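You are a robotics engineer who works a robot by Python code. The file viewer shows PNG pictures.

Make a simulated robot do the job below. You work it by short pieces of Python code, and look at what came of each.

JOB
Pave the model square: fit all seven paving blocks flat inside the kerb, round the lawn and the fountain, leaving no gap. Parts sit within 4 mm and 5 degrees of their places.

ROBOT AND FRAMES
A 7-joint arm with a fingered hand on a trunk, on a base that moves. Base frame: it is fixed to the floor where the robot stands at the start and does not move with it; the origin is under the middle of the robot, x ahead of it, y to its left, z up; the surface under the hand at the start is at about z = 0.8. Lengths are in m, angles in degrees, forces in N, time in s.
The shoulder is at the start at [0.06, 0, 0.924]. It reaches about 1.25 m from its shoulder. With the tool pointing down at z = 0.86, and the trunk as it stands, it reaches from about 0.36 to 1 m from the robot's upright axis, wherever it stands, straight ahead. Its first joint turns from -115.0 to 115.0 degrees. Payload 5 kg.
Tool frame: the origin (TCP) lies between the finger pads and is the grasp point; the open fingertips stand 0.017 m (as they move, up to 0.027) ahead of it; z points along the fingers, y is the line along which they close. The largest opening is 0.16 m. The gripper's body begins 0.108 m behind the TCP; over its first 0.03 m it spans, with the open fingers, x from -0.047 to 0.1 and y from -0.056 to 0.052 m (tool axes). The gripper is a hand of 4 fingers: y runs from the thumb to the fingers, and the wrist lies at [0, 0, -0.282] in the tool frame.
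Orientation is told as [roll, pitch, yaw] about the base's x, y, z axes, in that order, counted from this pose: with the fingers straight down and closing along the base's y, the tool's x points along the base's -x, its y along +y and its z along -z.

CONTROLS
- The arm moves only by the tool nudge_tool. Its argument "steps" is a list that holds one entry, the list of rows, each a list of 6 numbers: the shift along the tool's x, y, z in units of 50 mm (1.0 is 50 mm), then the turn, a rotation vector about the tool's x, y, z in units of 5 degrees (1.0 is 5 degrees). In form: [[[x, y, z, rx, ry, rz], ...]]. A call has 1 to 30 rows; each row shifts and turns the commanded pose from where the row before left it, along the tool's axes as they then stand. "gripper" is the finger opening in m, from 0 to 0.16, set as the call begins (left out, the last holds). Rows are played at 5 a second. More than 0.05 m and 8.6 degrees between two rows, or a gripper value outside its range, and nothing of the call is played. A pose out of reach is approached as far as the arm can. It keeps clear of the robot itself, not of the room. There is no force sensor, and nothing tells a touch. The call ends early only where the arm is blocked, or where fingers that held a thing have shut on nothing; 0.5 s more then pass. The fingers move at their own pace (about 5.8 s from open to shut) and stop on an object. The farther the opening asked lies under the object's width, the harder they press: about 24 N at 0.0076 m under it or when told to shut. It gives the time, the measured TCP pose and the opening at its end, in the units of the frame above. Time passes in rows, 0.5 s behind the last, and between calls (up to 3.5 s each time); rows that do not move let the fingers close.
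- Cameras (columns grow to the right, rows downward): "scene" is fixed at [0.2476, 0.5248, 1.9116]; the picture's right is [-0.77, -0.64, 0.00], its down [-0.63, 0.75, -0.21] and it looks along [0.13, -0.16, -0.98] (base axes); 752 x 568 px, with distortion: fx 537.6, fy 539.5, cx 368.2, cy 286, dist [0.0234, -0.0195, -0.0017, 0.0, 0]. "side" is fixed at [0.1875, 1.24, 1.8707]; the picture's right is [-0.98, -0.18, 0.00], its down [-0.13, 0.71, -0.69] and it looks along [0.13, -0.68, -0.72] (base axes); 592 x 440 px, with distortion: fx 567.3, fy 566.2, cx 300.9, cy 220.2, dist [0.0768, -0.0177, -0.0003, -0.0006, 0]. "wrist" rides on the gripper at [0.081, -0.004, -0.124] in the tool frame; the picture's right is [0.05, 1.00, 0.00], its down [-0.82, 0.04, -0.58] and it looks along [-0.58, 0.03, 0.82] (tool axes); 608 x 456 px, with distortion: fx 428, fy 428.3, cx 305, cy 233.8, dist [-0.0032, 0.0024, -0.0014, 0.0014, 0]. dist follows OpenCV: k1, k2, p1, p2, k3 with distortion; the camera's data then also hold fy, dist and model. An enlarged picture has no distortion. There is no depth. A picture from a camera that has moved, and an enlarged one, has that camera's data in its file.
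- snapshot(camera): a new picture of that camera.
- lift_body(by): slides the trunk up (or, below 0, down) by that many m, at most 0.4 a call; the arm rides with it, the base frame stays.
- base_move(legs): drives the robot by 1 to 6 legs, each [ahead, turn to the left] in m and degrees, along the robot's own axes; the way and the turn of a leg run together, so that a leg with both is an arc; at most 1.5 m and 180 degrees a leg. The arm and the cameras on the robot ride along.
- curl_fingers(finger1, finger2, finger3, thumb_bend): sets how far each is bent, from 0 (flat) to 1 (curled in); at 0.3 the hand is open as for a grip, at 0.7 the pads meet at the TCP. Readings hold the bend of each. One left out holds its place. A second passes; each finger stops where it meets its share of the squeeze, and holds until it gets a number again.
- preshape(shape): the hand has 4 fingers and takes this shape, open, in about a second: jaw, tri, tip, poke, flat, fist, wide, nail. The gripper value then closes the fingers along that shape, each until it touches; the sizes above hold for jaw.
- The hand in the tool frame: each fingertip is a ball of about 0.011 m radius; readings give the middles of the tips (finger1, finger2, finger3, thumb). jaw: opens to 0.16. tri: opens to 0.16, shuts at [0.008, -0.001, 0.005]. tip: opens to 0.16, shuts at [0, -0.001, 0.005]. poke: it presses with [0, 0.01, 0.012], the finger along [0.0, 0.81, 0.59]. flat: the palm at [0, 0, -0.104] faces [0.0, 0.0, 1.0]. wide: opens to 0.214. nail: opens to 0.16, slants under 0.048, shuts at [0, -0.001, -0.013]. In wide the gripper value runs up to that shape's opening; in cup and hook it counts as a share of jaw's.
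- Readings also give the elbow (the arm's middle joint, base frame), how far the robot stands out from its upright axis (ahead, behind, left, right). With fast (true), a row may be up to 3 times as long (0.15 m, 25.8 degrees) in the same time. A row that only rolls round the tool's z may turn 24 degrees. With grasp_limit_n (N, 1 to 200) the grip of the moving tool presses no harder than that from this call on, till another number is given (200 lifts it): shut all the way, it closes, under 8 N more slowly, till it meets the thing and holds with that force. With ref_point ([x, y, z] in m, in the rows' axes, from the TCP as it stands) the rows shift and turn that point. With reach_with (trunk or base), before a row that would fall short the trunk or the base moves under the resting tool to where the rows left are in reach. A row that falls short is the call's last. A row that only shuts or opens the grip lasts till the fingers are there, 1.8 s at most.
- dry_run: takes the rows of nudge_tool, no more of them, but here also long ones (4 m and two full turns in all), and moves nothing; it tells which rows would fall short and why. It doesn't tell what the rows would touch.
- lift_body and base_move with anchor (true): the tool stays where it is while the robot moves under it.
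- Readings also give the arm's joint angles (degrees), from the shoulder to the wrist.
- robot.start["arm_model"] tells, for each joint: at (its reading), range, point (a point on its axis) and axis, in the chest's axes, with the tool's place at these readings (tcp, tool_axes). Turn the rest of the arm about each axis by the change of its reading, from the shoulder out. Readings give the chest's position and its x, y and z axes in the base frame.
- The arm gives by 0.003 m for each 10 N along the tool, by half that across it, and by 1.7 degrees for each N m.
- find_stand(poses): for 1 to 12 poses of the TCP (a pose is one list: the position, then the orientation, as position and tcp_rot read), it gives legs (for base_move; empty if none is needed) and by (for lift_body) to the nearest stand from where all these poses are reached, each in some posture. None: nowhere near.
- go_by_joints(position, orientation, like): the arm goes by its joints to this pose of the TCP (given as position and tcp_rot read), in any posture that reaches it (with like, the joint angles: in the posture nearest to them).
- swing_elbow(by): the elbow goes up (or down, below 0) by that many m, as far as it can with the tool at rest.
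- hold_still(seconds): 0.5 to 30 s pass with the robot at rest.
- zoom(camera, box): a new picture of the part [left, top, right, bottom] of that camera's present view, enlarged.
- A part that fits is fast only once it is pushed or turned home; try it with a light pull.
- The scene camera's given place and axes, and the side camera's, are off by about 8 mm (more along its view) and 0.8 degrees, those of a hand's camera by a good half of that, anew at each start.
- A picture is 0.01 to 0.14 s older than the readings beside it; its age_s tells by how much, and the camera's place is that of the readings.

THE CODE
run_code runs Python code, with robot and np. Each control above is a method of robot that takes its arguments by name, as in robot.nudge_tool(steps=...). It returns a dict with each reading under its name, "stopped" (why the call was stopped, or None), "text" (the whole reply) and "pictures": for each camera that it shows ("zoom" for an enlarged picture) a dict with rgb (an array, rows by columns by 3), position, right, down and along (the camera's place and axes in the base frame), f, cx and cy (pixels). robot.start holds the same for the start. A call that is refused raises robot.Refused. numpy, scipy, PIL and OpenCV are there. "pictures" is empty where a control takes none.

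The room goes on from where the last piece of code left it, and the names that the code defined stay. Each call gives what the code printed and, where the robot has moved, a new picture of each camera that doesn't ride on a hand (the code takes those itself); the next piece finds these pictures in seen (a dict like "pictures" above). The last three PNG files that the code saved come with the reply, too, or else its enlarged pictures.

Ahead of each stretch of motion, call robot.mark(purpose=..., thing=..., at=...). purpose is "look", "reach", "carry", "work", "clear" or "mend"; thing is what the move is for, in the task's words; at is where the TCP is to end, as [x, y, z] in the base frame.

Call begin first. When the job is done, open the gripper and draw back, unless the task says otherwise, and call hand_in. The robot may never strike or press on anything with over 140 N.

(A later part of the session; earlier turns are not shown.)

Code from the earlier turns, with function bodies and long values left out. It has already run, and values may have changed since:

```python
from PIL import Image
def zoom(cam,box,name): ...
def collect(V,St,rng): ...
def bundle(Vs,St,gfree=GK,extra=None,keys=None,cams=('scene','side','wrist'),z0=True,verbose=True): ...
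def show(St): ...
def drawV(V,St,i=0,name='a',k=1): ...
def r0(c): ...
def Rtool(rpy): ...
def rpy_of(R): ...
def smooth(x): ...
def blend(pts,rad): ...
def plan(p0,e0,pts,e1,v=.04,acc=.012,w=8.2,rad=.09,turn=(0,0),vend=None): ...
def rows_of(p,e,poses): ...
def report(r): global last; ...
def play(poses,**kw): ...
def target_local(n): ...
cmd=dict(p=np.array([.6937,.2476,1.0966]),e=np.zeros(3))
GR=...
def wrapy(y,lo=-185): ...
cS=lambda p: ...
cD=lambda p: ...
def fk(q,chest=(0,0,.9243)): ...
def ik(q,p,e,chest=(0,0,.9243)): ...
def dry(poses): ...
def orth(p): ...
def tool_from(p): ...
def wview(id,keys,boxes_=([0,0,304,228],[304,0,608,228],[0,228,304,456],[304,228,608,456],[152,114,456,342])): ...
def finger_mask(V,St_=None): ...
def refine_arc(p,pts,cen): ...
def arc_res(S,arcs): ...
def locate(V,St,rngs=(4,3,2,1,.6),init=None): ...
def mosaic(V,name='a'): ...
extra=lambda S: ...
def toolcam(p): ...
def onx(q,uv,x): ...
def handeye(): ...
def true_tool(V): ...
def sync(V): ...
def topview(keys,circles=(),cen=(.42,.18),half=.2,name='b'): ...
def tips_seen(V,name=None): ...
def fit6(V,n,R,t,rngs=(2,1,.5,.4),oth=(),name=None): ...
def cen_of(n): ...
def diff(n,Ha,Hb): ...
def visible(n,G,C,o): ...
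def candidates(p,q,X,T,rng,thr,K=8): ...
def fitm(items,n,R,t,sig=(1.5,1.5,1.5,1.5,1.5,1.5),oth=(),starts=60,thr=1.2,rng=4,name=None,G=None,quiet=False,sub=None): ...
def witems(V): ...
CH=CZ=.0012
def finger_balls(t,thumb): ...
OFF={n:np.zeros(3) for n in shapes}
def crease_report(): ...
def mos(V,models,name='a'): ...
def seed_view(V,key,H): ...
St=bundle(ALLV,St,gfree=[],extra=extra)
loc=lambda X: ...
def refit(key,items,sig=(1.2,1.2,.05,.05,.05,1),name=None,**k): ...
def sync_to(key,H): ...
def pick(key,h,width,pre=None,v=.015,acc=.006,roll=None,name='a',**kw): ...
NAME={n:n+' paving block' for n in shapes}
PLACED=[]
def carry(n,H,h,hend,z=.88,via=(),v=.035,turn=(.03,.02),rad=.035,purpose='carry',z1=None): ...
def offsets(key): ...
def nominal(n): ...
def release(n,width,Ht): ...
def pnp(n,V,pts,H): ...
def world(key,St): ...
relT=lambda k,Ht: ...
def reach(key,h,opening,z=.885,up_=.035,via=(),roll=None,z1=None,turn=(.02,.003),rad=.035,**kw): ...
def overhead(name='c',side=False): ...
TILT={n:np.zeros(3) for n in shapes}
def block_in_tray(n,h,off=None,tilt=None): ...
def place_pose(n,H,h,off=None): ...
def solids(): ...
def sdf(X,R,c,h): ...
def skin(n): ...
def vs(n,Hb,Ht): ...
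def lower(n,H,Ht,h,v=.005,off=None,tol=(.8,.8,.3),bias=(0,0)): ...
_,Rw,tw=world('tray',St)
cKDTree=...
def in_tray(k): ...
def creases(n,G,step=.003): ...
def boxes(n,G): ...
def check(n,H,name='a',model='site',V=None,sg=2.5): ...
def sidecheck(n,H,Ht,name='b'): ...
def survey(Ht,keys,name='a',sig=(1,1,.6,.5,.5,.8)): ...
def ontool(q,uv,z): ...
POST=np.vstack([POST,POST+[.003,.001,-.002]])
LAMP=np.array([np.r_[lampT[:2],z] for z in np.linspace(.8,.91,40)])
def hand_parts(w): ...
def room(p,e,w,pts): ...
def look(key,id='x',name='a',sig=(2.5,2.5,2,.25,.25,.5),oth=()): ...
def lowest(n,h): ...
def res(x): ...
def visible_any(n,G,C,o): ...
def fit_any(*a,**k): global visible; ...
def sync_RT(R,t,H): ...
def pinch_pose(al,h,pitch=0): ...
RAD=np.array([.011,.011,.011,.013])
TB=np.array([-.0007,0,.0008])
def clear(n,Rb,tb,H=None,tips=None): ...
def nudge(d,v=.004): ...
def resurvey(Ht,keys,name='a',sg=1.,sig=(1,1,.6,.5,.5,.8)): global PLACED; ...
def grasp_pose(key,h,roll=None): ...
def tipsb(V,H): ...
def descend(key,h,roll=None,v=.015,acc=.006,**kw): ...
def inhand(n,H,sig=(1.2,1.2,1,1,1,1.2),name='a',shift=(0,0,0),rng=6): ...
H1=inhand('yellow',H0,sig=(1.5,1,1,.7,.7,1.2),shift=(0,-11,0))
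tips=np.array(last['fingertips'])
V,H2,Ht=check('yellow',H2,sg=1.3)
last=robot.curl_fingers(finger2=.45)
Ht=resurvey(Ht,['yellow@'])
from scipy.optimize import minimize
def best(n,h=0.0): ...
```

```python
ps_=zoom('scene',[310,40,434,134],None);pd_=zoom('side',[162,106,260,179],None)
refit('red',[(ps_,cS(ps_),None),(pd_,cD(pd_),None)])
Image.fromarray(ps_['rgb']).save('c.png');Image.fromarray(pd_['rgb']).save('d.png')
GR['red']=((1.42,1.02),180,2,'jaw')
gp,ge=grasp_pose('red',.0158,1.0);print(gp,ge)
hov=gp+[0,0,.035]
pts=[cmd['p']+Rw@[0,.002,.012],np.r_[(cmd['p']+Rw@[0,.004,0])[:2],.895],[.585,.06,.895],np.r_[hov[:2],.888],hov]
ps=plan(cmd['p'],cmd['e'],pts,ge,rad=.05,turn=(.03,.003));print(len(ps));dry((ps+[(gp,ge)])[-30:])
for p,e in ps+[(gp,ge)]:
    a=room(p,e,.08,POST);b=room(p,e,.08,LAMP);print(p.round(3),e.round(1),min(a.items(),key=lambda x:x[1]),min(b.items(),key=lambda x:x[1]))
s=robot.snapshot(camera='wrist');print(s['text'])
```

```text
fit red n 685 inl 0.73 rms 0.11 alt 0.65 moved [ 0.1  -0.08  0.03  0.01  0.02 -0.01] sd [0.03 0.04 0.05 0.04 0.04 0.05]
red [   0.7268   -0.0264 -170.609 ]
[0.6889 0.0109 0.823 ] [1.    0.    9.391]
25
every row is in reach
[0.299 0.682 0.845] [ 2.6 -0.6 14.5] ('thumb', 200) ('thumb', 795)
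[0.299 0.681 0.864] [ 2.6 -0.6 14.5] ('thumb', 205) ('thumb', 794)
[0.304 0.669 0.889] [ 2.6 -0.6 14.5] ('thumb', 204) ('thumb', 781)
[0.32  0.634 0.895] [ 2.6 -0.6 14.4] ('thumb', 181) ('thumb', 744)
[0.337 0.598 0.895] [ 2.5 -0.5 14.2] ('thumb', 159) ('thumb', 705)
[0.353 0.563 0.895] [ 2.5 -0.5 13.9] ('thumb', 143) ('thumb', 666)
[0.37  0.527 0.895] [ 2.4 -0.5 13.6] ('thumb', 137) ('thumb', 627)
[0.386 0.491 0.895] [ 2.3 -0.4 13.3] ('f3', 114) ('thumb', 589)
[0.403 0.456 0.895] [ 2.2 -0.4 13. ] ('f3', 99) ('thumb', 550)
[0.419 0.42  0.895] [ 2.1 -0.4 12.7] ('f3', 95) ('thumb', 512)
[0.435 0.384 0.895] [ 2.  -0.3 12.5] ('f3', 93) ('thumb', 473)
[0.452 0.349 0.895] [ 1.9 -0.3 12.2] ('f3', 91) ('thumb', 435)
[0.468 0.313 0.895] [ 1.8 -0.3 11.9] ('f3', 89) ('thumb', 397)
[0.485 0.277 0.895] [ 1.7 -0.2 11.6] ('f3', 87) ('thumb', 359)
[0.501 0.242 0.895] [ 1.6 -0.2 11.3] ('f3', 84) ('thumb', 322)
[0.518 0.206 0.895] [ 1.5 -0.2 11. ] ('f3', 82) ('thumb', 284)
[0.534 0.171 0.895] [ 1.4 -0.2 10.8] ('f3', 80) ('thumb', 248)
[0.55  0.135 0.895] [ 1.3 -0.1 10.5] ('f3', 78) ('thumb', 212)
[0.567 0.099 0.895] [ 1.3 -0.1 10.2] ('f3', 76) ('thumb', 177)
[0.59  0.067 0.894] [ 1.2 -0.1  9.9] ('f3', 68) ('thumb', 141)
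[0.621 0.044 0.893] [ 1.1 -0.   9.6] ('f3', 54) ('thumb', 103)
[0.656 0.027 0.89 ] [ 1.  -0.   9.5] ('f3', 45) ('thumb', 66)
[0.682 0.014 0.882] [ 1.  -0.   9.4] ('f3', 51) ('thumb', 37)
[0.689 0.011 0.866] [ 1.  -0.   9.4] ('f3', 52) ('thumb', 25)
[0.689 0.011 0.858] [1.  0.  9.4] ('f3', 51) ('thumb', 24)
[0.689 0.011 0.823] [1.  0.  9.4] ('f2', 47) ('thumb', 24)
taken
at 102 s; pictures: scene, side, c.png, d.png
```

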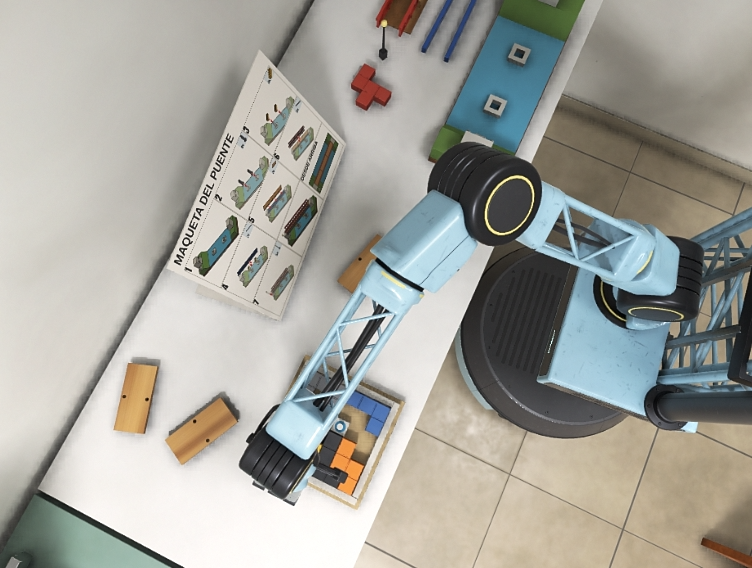

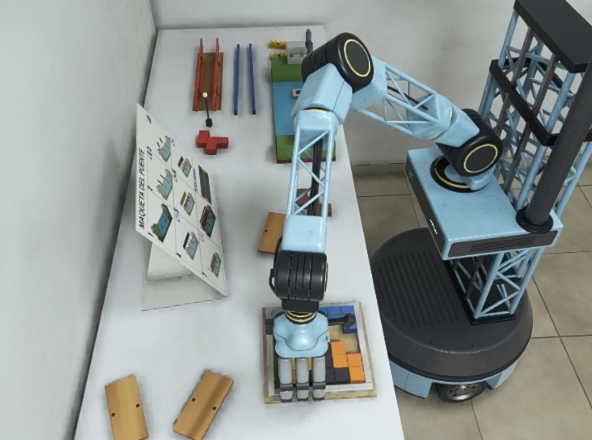

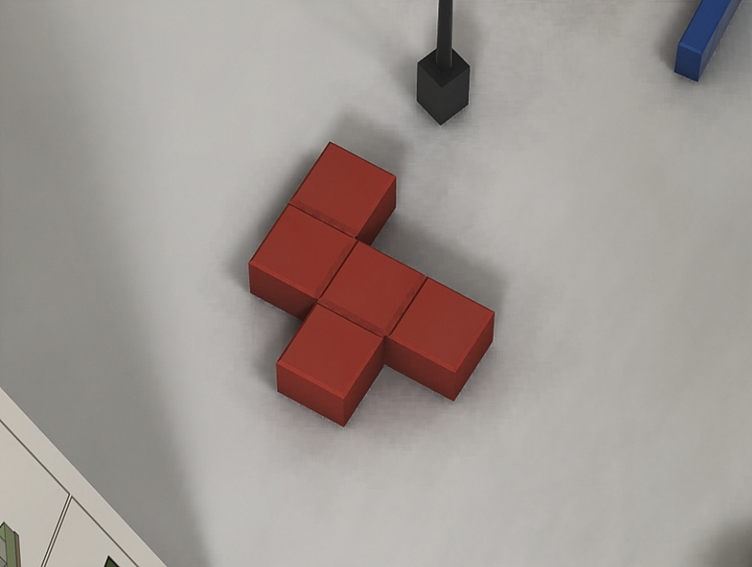

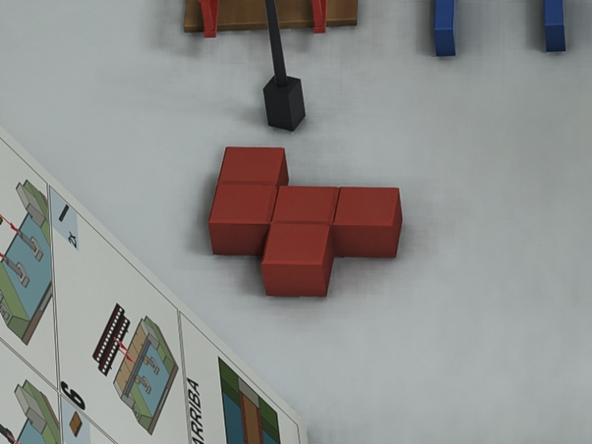

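```python
pts=[cmd['p']+Rw@[0,.004,.010],np.r_[(cmd['p']+Rw@[0,.012,0])[:2],.895],[.58,.055,.895],np.r_[hov[:2],.888],hov]
ps=plan(cmd['p'],cmd['e'],pts,ge,rad=.05,turn=(.03,.003));print(len(ps),[(Rw.T@(p-cmd['p'])*1000).round(1) for p,e in ps[:3]])
t=robot.dry_run(steps=[rows_of(cmd['p'],cmd['e'],ps)])['text'];assert t.startswith('every row'),t
robot.mark(purpose='reach',thing=NAME['red'],at=gp.tolist())
play(ps,gripper=.076)
V,H=look('red')
```

```text
25 [array([-0. ,  2.6,  7.2]), array([-0. ,  6.6, 25.8]), array([-1.8, 21.6, 50.4])]
rows 25 t 109.3 stopped None pos [0.6908, 0.0121, 0.8616] rot [0.8, -0.1, 9.6] | minus cmd mm [1.9 1.2 3.6] [-0.2  -0.1   0.21] width 0.076
  tips [[0.0306, 0.0484, 0.0065], [0.0002, 0.048, 0.0064], [-0.0304, 0.0482, 0.0057], [-0.0002, -0.0507, 0.0039]] bend [0.51, 0.51, 0.51, 0.51] joints [26.3, 30.5, 8.8, 89.4, -4.1, 60.5, -96.2] chest [-0.0758, -0.0139, 0.9229]
tool by camera [0.6903 0.0112 0.8614] [ 0.88 -0.12  9.59] minus cmd [1.39 0.31 3.47] [-0.12 -0.12  0.2 ]
fit red n 544 inl 0.88 rms 0.039 alt 0.74 moved [ 1.46  0.21 -2.57 -0.02  0.01 -0.21] sd [0.06 0.04 0.09 0.1  0.07 0.04]
at 109 s; pictures: scene, side, w.png, a.png
```

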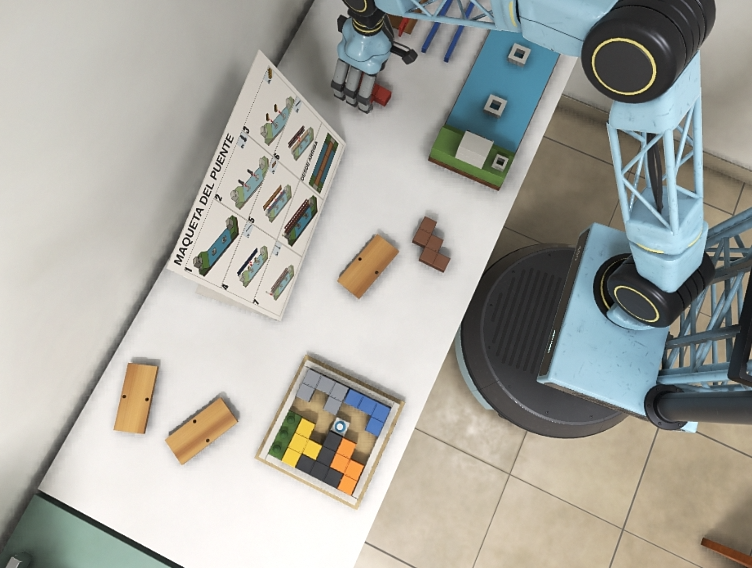

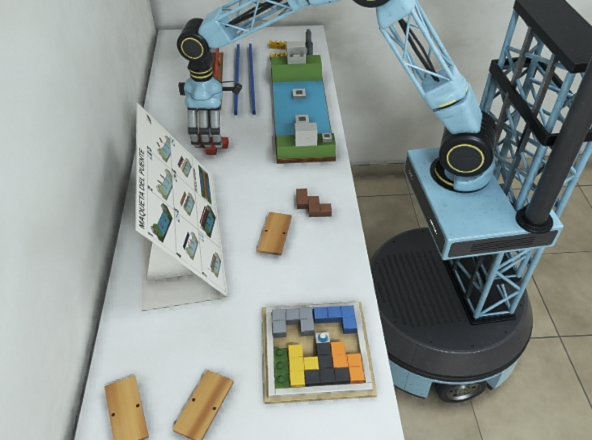

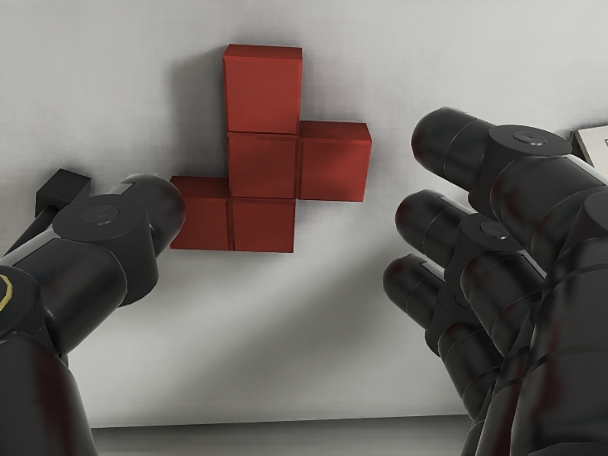

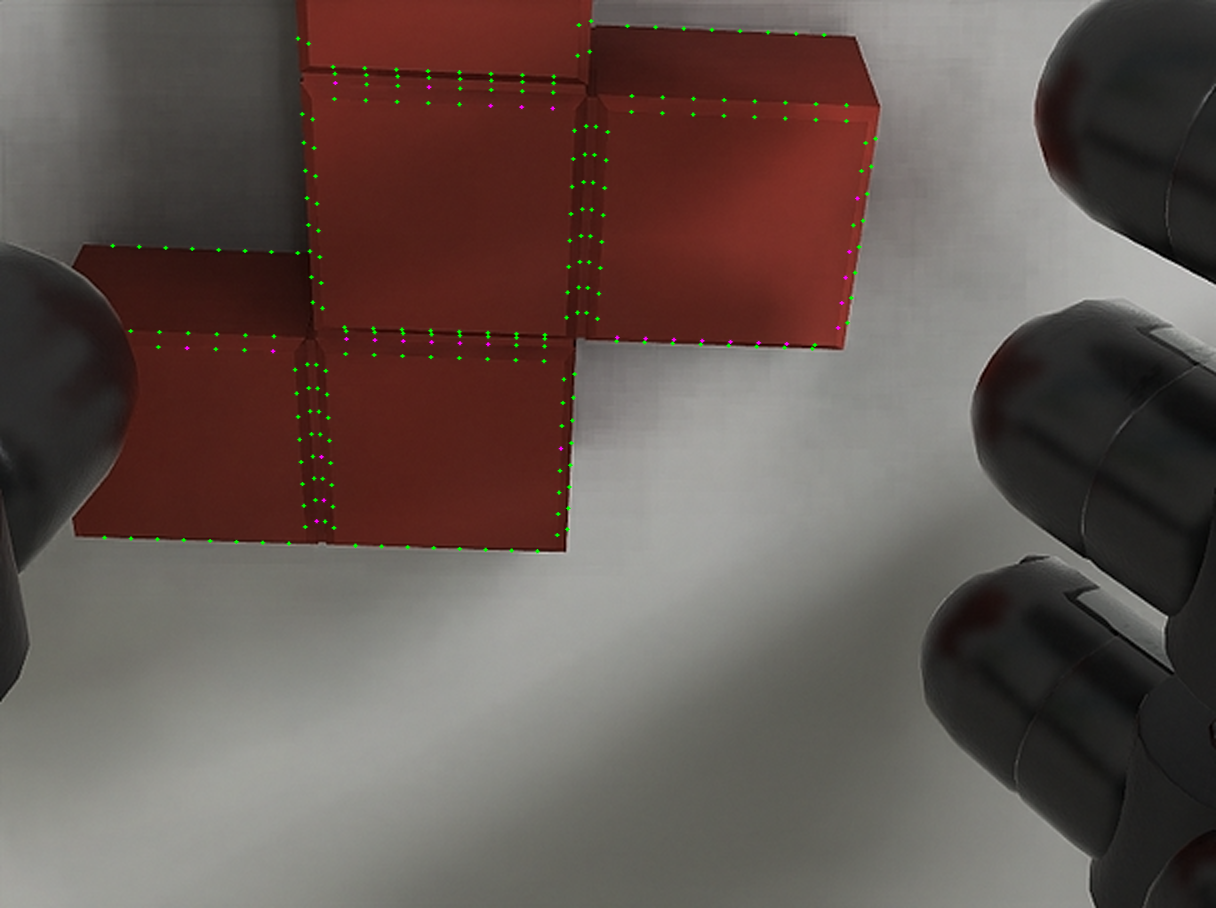

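```python
keep={k:St['pose'][k].copy() for k in PLACED}
overhead('c',side=True)
GR['red']=((1.42,1.035),180,2,'jaw')
sync_to('red',H)
H0,tips=descend('red',.0158,1.0)
```

```text
fit tray n 4872 inl 0.6 rms 0.097 alt 0.88 moved [-0.04 -0.    0.    0.01 -0.01  0.01] sd [0.01 0.01 0.03 0.01 0.02 0.01]
fit black n 1652 inl 0.69 rms 0.078 alt 0.84 moved [-0.13  0.03  0.56  0.11  0.2   0.06] sd [0.04 0.03 0.04 0.07 0.1  0.02]
    black@ [-0.79  0.26  0.73]
fit orange n 1357 inl 0.8 rms 0.078 alt 0.81 moved [-0.09  0.08  0.45  0.07  0.03  0.01] sd [0.05 0.03 0.04 0.08 0.14 0.03]
    orange@ [-1.11  0.18  0.53]
fit blue n 1017 inl 0.8 rms 0.076 alt 0.74 moved [-0.   -0.06  0.54 -0.15 -0.01 -0.01] sd [0.05 0.04 0.05 0.1  0.13 0.03]
    blue@ [ 0.43 -0.71 -0.24]
fit grey n 1272 inl 0.73 rms 0.051 alt 0.74 moved [ 0.02 -0.06  0.66 -0.21  0.1  -0.  ] sd [0.03 0.04 0.05 0.11 0.08 0.03]
    grey@ [-1.06 -0.41 -0.01]
fit yellow n 1534 inl 0.77 rms 0.076 alt 0.74 moved [-0.6  -0.13  0.64  0.1  -0.04 -0.67] sd [0.03 0.04 0.04 0.13 0.07 0.03]
    yellow@ [-0.08 -0.93 -0.02]
seen tool [0.6903 0.0114 0.8605] [0.98 0.01 9.6 ] minus cmd [1.37 0.43 2.56] [-0.02  0.01  0.21]
rows 5 t 110.7 stopped None pos [0.6869, 0.0097, 0.8231] rot [1.0, -0.1, 8.9] | minus cmd mm [-1.6 -1.2  0.1] [ 0.   -0.1  -0.49] width 0.076
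  tips [[0.0306, 0.0484, 0.0065], [0.0002, 0.048, 0.0064], [-0.0304, 0.0482, 0.0057], [-0.0002, -0.0507, 0.0039]] bend [0.51, 0.51, 0.51, 0.51] joints [26.3, 32.1, 8.5, 91.8, -4.4, 56.4, -95.6] chest [-0.0758, -0.0138, 0.9229]
tool by camera [0.688  0.0104 0.8236] [ 0.88 -0.08  9.13] minus cmd [-0.49 -0.47  0.62] [-0.12 -0.08 -0.26]
fit red n 519 inl 0.96 rms 0.033 alt 0.65 moved [-1.01 -0.45 -0.84 -0.05 -0.06  0.32] sd [0.05 0.03 0.06 0.07 0.06 0.03]
  shift in tool frame mm [-1.01  0.44  0.85] turn [-0.05  0.06 -0.32]
  tips in block [[62.3, -91.3, 15.9], [31.9, -90.7, 16.0], [1.3, -90.7, 16.8], [32.1, 8.0, 16.9]]
at 111 s; pictures: scene, side, c.png, w.png
```

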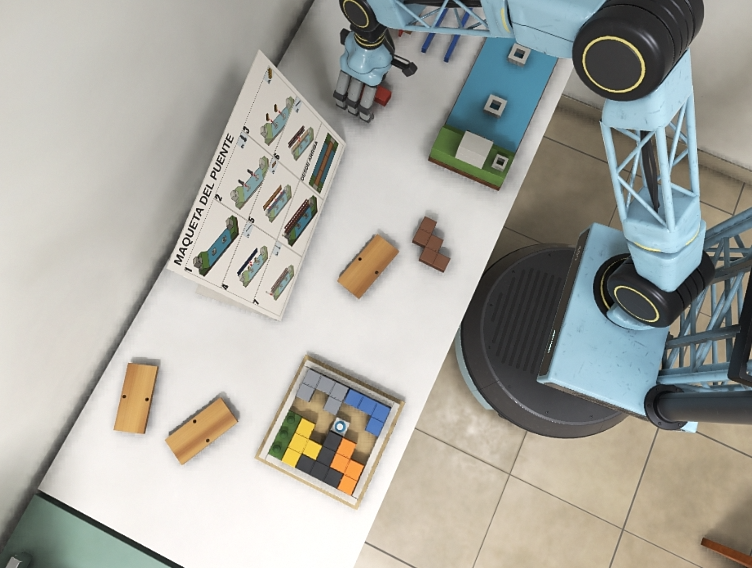

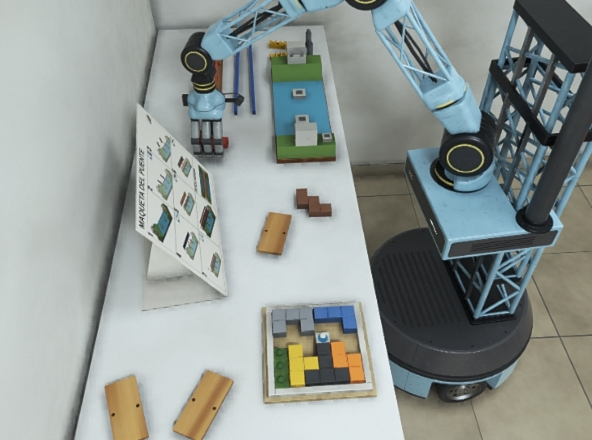

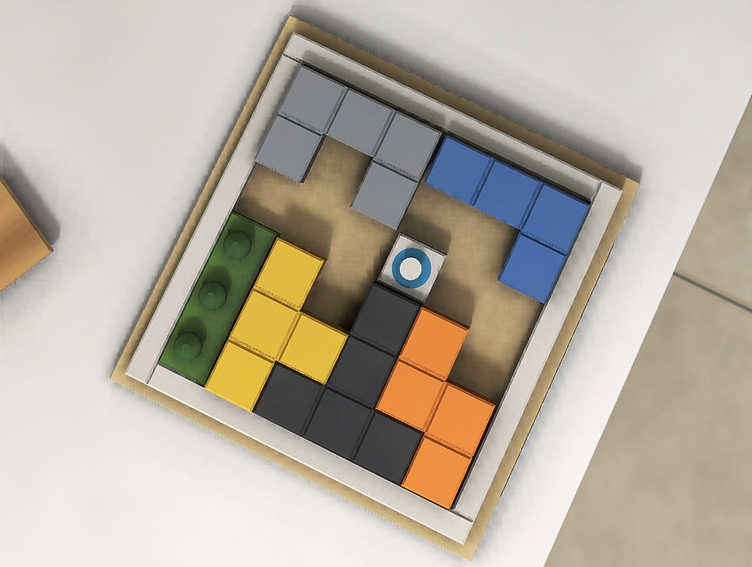

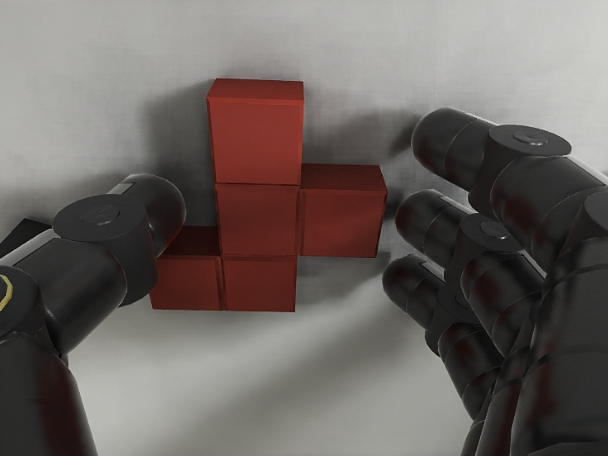

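```python
last=robot.curl_fingers(finger1=.735,finger3=.735,thumb_bend=.575);report(last);print(last['text'])
H1=inhand('red',H0,sig=(1.5,2,.8,1,1,2));tips=np.array(last['fingertips'])
```

```text
t 112.0 stopped None pos [0.6869, 0.0097, 0.823] rot [1.0, -0.1, 9.0] | minus cmd mm [-1.6 -1.2  0. ] [ 0.   -0.1  -0.39] width 0.0512
  tips [[0.0297, 0.0195, 0.0055], [0.0002, 0.048, 0.0064], [-0.0298, 0.0194, 0.0051], [-0.0006, -0.0398, 0.0039]] bend [0.66, 0.51, 0.66, 0.57] joints [26.3, 32.1, 8.6, 91.8, -4.4, 56.4, -95.6] chest [-0.0757, -0.0138, 0.9229]
time: 112.0
position: [0.6869, 0.0097, 0.823]
tcp_rot: [1.0, -0.1, 9.0]
width: 0.0512
shape: fingers
bend: [0.66, 0.51, 0.66, 0.57]
fingertips: [[0.0297, 0.0195, 0.0055], [0.0002, 0.048, 0.0064], [-0.0298, 0.0194, 0.0051], [-0.0006, -0.0398, 0.0039]]
joint angles: [26.3, 32.1, 8.6, 91.8, -4.4, 56.4, -95.6]
elbow: [0.2804, -0.0198, 1.3232]
trunk travel left (down, up): [-0.279, 0.711]
robot x, y, heading: [-0.0775, -0.0091, 20.2]
stands out: [0.786, 0.31, 0.35, 0.35]
chest position: [-0.0757, -0.0138, 0.9229]
chest axes: [[0.9393, 0.3431, -0.0001], [-0.3431, 0.9393, 0.0], [0.0001, 0.0, 1.0]]
tool by camera [0.688  0.0104 0.8235] [ 0.87 -0.1   9.14] minus cmd [-0.45 -0.46  0.54] [-0.13 -0.1  -0.25]
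fit red n 467 inl 0.95 rms 0.037 alt 0.65 moved [-0.    0.05  0.3   0.01 -0.05 -0.01] sd [0.06 0.03 0.07 0.09 0.07 0.03]
  shift in tool frame mm [-0.01 -0.05 -0.3 ] turn [0.01 0.05 0.01]
  tips in block [[61.6, -62.4, 16.1], [32.0, -90.8, 15.7], [2.1, -62.0, 16.6], [31.6, -2.9, 16.8]]
at 112 s; pictures: scene, side, w.png, a.png
```

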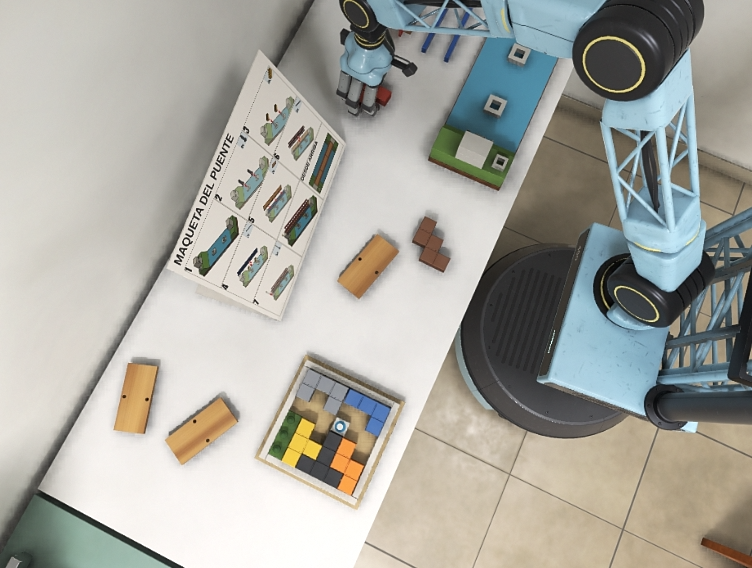

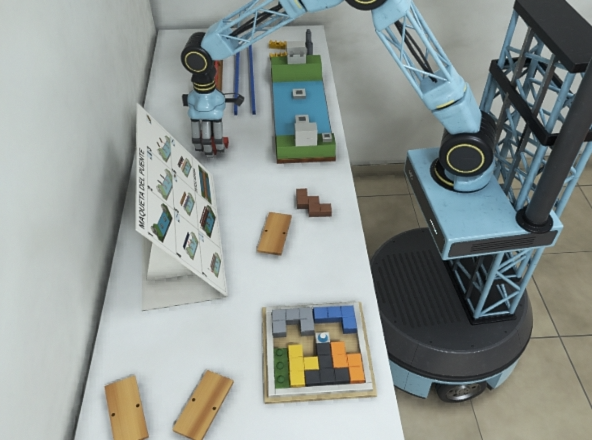

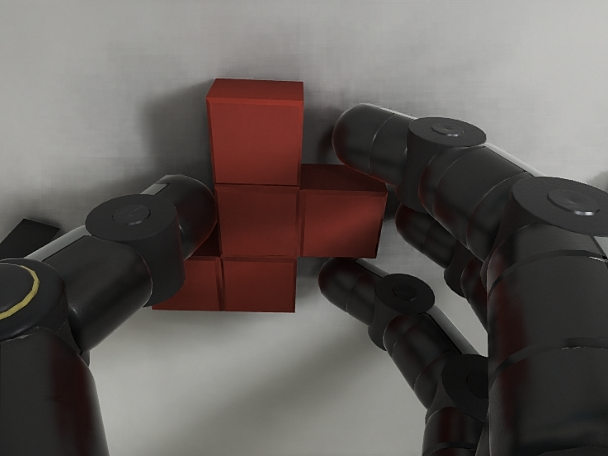

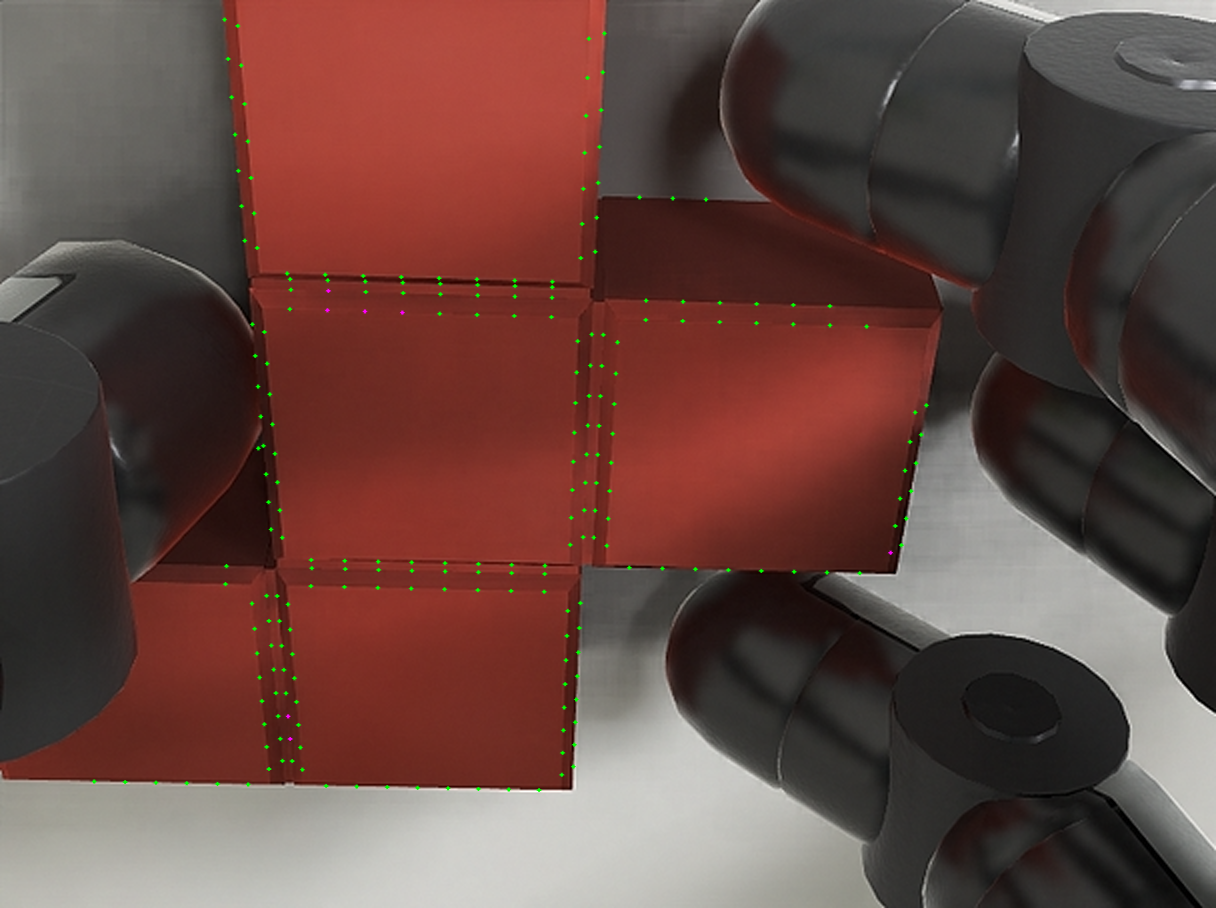

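```python
H1=inhand('red',H1,sig=(1.5,2,.8,1,1,2));print(Image.open('w.png').size, robot.snapshot(camera='wrist'). keys())
```

```text
tool by camera [0.688  0.0104 0.8235] [ 0.87 -0.1   9.14] minus cmd [-0.45 -0.46  0.54] [-0.13 -0.1  -0.25]
fit red n 467 inl 0.95 rms 0.036 alt 0.64 moved [ 0.  0.  0.  0. -0. -0.] sd [0.06 0.03 0.07 0.09 0.07 0.03]
  shift in tool frame mm [ 0. -0. -0.] turn [0. 0. 0.]
  tips in block [[61.6, -62.4, 16.1], [32.0, -90.8, 15.7], [2.1, -62.0, 16.6], [31.6, -2.9, 16.8]]
(608, 456) dict_keys(['stopped', 'text', 'taken', 'pictures'])
at 112 s; pictures: w.png, a.png
```

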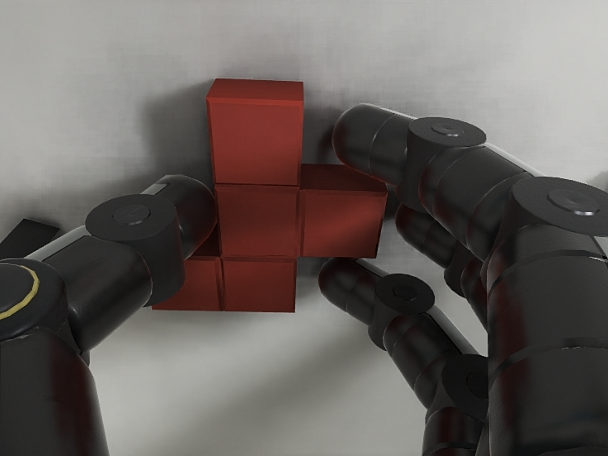

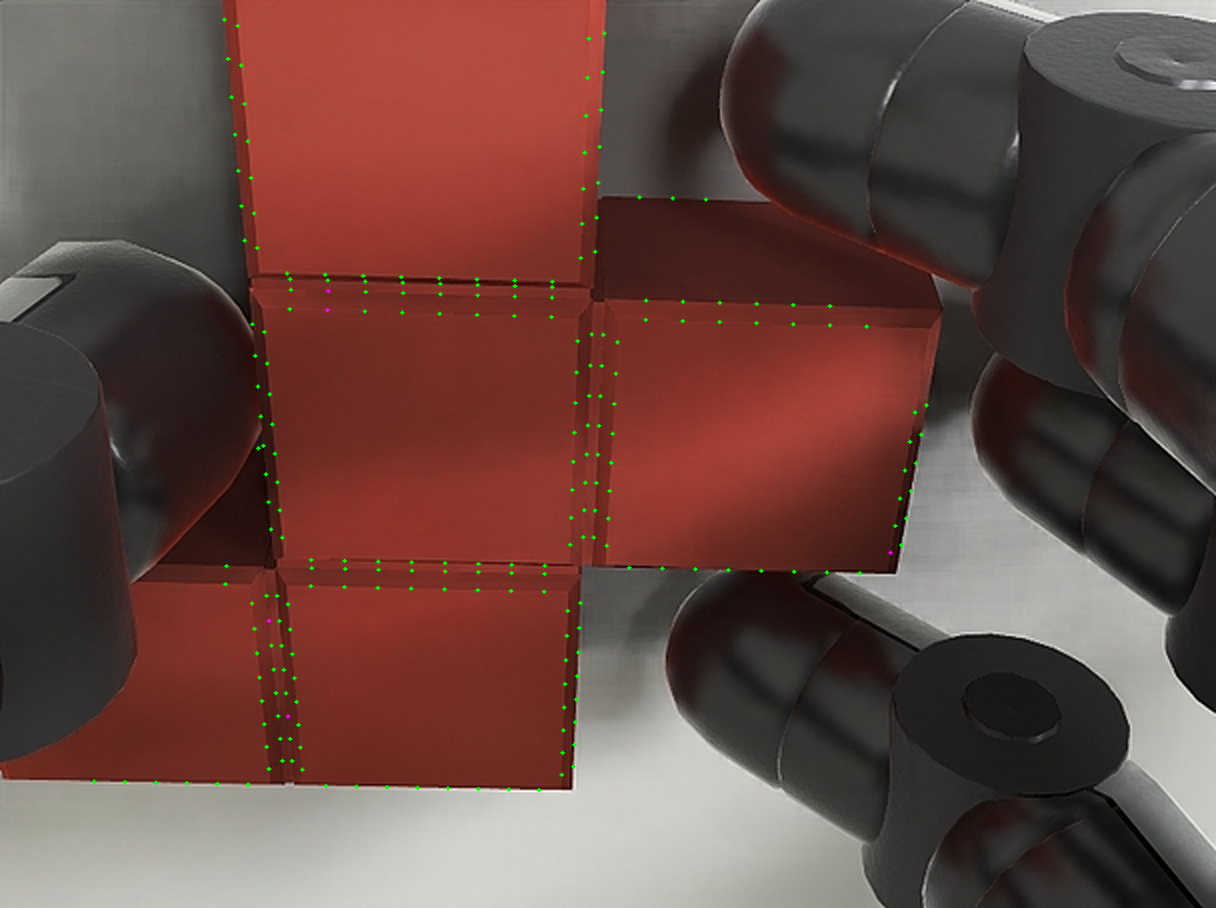

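```python
last=robot.hold_still(seconds=.6);report(last)
H1=inhand('red',H1,sig=(1.5,2,.8,1,1,2));tips=np.array(last['fingertips'])
```

```text
t 112.6 stopped None pos [0.6869, 0.01, 0.823] rot [1.0, -0.1, 9.0] | minus cmd mm [-1.6 -0.9  0. ] [ 0.   -0.1  -0.39] width 0.0425
  tips [[0.0299, 0.0072, 0.0051], [0.0002, 0.048, 0.0064], [-0.0296, 0.0071, 0.0041], [-0.0007, -0.0421, 0.0044]] bend [0.72, 0.51, 0.72, 0.56] joints [26.2, 32.1, 8.5, 91.8, -4.4, 56.4, -95.5] chest [-0.0757, -0.0138, 0.9229]
tool by camera [0.688  0.0107 0.8235] [ 0.84 -0.09  9.15] minus cmd [-0.46 -0.2   0.53] [-0.16 -0.09 -0.24]
fit red n 414 inl 0.89 rms 0.036 alt 0.73 moved [ 0.08  3.18  0.01 -0.04  0.02 -0.67] sd [0.07 0.04 0.08 0.11 0.08 0.04]
  shift in tool frame mm [ 0.06 -3.18 -0.06] turn [-0.04 -0.03  0.67]
  tips in block [[62.1, -52.9, 16.3], [32.6, -93.9, 15.7], [2.6, -53.1, 17.4], [31.2, -3.8, 16.2]]
at 113 s; pictures: scene, side, w.png, a.png
```

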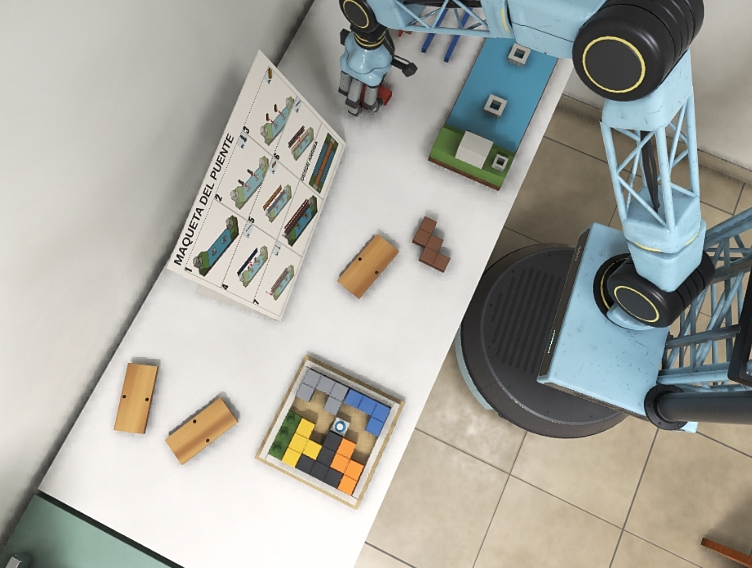

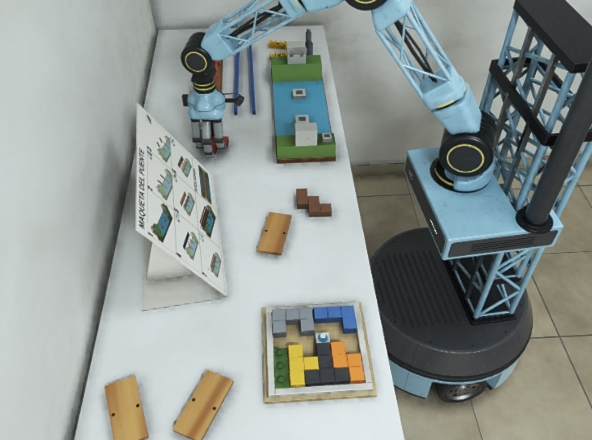

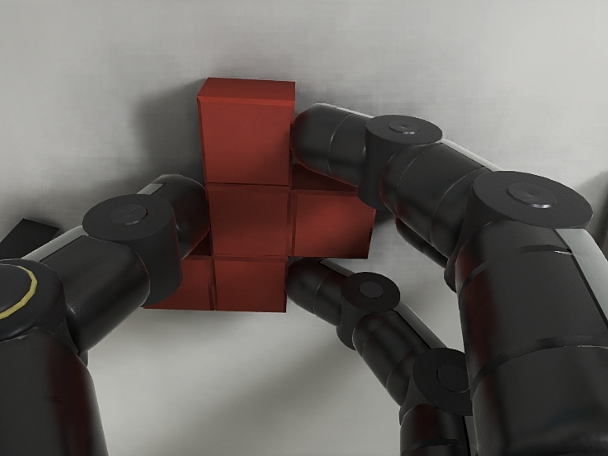

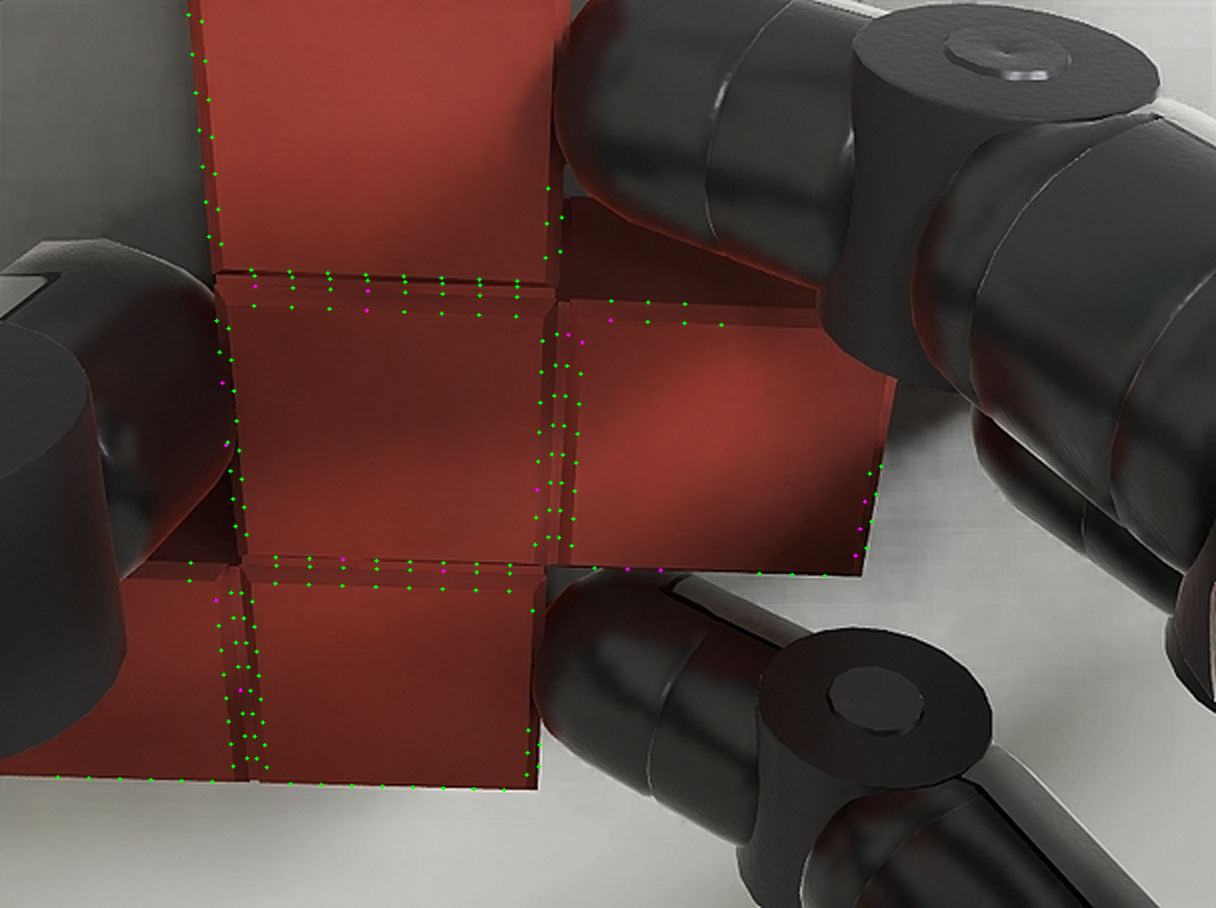

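```python
OFF['red']=best('red',.001);TILT['red']=np.zeros(3)
print([j['range'] for j in robot.start['arm_model']['joints']] if 'joints' in robot.start['arm_model'] else robot.start['arm_model'])
pp,pe=place_pose('red',H1,.031);print(pp,pe)
for h in(.018,.0175,.017): clear('red',*block_in_tray('red',h),H1,tips)
p1=cmd['p']+[0,0,.015]
ps=plan(p1,cmd['e'],[np.r_[cmd['p'][:2],.885],[.565,.05,.888],np.r_[pp[:2],.888],pp],pe,v=.035,acc=.01,rad=.045,turn=(.13,.03));print(len(ps))
dry(([(p1,cmd['e'])]+ps)[-30:])
for p,e in ps:
    a=room(p,e,.08,POST);b=room(p,e,.08,LAMP);X=(skin('red')@H1[0].T+H1[1])@Rtool(e).T+p
    print(p.round(3),e.round(1),min(a.items(),key=lambda x:x[1]),min(b.items(),key=lambda x:x[1]),round(cKDTree(POST).query(X[::20])[0].min()*1000),round(cKDTree(LAMP).query(X[::20])[0].min()*1000))
```

```text
red [-0.7936 -0.0154  0.0267] 0.28019120957578464
  block gaps {'kerb L': 0.3, 'lawn': 0.96, 'fountain': 1.79, 'black': 0.28, 'grey': 0.58, 'yellow': 0.28} tip gaps {}
{'at': [-9.94, 21.39, 16.46, 74.23, -5.9, 85.19, -64.18], 'range': [[-112.0, 112.0], [-18.0, 155.0], [-147.0, 147.0], [2.0, 147.0], [-164.0, 164.0], [-115.0, 115.0], [-172.0, 172.0]], 'point': [[0.0599, -0.0001, -0.0999], [0.0599, -0.0001, 0.0001], [0.1137, 0.0093, 0.1395], [0.2751, 0.0499, 0.4498], [0.4125, 0.1114, 0.4803], [0.6936, 0.2474, 0.4542], [0.6936, 0.2475, 0.3842]], 'axis': [[0.0001, 0.0002, -1.0], [-0.1725, 0.985, 0.0001], [0.3591, 0.0628, 0.9312], [-0.4253, 0.8991, 0.1034], [0.8971, 0.4339, -0.0834], [-0.4354, 0.9002, 0.0009], [0.0, 0.001, -1.0]], 'slides': [False, False, False, False, False, False, False], 'tcp': [0.6936, 0.2477, 0.1725], 'tool_axes': [[-1.0, 0.0003, 0.0], [0.0003, 1.0, 0.001], [0.0, 0.001, -1.0]]}
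[0.3312 0.6017 0.8637] [   0.9199   -0.0919 -164.8226]
  block gaps {'black': 0.28, 'grey': 0.58, 'yellow': 0.28} tip gaps {'grey': 1.9, 'yellow': 0.4}
  block gaps {'black': 0.28, 'grey': 0.58, 'yellow': 0.28} tip gaps {'grey': 1.4, 'yellow': -0.1}
  block gaps {'fountain': 4.94, 'black': 0.28, 'grey': 0.58, 'yellow': 0.28} tip gaps {'grey': 0.9, 'yellow': -0.6}
31
every row is in reach
[0.689 0.011 0.845] [ 1.  -0.   9.4] ('f3', 50) ('thumb', 24) 98 50
[0.688 0.011 0.861] [ 1.  -0.   9.4] ('f3', 52) ('thumb', 25) 100 50
[0.673 0.016 0.881] [ 1.  -0.   9.4] ('f3', 49) ('thumb', 44) 95 56
[0.642 0.026 0.886] [ 1.  -0.   9.4] ('f3', 50) ('thumb', 76) 88 75
[0.608 0.036 0.887] [ 1.  -0.   9.4] ('f3', 64) ('thumb', 109) 91 103
[0.577 0.052 0.888] [ 1.  -0.   8.4] ('f3', 78) ('thumb', 144) 97 135
[0.554 0.078 0.888] [ 1.  -0.   3.2] ('f3', 85) ('thumb', 182) 94 170
[0.542 0.105 0.888] [ 1.  -0.  -4.9] ('f3', 82) ('thumb', 215) 93 200
[0.532 0.128 0.888] [  1.   -0.  -13.1] ('f3', 79) ('thumb', 245) 97 226
[0.523 0.15  0.888] [  1.   -0.  -21.3] ('f3', 76) ('palm', 272) 101 253
[0.513 0.173 0.888] [  1.   -0.  -29.4] ('f3', 73) ('cam', 294) 102 281
[0.504 0.195 0.888] [  1.   -0.  -37.6] ('f3', 72) ('cam', 314) 102 311
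[0.494 0.218 0.888] [  1.   -0.  -45.8] ('f3', 72) ('cam', 335) 103 342
[0.484 0.24  0.888] [  1.   -0.  -53.9] ('f3', 74) ('cam', 358) 104 368
[0.475 0.262 0.888] [  1.   -0.  -62.1] ('f3', 76) ('cam', 382) 106 392
[0.465 0.285 0.888] [  1.   -0.  -70.2] ('f1', 78) ('f3', 404) 108 418
[0.456 0.307 0.888] [  1.   -0.  -78.4] ('f1', 76) ('f3', 419) 107 444
[0.446 0.33  0.888] [  1.   -0.1 -86.6] ('f1', 75) ('f3', 436) 107 471
[0.437 0.352 0.888] [  1.   -0.1 -94.7] ('f1', 75) ('f3', 454) 108 499
[0.427 0.375 0.888] [   0.9   -0.1 -102.9] ('f1', 76) ('f3', 473) 109 526
[0.418 0.397 0.888] [   0.9   -0.1 -111. ] ('f1', 79) ('f3', 493) 110 549
[0.408 0.42  0.888] [   0.9   -0.1 -119.2] ('f1', 83) ('f3', 515) 108 573
[0.399 0.442 0.888] [   0.9   -0.1 -127.4] ('f1', 87) ('f3', 539) 106 598
[0.389 0.465 0.888] [   0.9   -0.1 -135.5] ('f1', 92) ('f3', 564) 104 623
[0.38  0.487 0.888] [   0.9   -0.1 -143.7] ('f1', 97) ('f3', 591) 105 649
[0.37  0.51  0.888] [   0.9   -0.1 -151.8] ('f1', 103) ('f1', 617) 111 674
[0.358 0.539 0.888] [   0.9   -0.1 -159.8] ('f1', 111) ('f1', 645) 123 704
[0.344 0.571 0.888] [   0.9   -0.1 -164.2] ('f1', 123) ('f1', 678) 143 738
[0.334 0.594 0.883] [   0.9   -0.1 -164.8] ('f1', 133) ('f1', 703) 161 763
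[0.331 0.602 0.87 ] [   0.9   -0.1 -164.8] ('f1', 131) ('f1', 710) 163 771
[0.331 0.602 0.864] [   0.9   -0.1 -164.8] ('f1', 128) ('f1', 710) 162 771
at 113 s; pictures: scene, side
```

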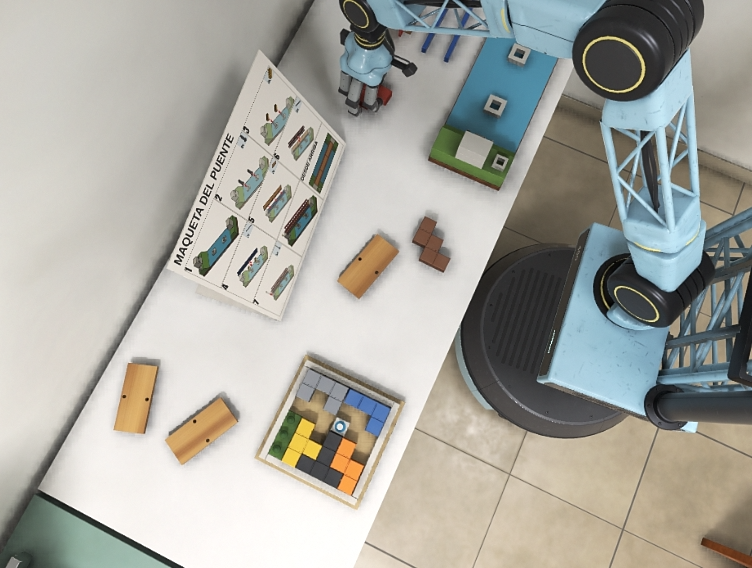

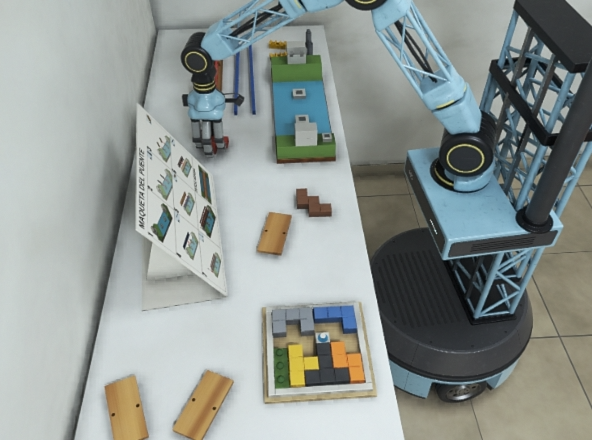

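```python
robot.mark(purpose='carry',thing=NAME['red'],at=place_pose('red',H1,.018)[0].tolist())
play(plan(cmd['p'],cmd['e'],[cmd['p']+[0,0,.02]],cmd['e'],v=.01,acc=.005))
H1=inhand('red',H1);tips=np.array(last['fingertips'])
```

```text
rows 4 t 113.7 stopped None pos [0.6877, 0.0101, 0.8412] rot [1.0, -0.1, 9.0] | minus cmd mm [-0.8 -0.8 -1.8] [ 0.   -0.1  -0.39] width 0.0413
  tips [[0.0298, 0.0054, 0.0033], [0.0002, 0.048, 0.0064], [-0.0301, 0.0039, 0.0019], [-0.0009, -0.0417, 0.0044]] bend [0.73, 0.51, 0.73, 0.56] joints [26.4, 31.2, 8.7, 90.8, -4.2, 58.4, -95.7] chest [-0.0756, -0.0139, 0.9229]
tool by camera [0.6873 0.0093 0.8432] [ 0.94 -0.11  9.15] minus cmd [-1.16 -1.58  0.27] [-0.06 -0.11 -0.24]
fit red n 395 inl 0.92 rms 0.035 alt 0.91 moved [-0.2   1.42  0.35 -4.31  0.62 -0.15] sd [0.06 0.04 0.07 0.11 0.07 0.04]
  shift in tool frame mm [-0.2  -1.41 -0.37] turn [-4.31 -0.65  0.14]
  tips in block [[62.0, -53.6, 16.4], [32.9, -96.2, 10.5], [2.1, -52.7, 17.3], [30.9, -6.8, 17.8]]
at 114 s; pictures: scene, side, w.png, a.png
```

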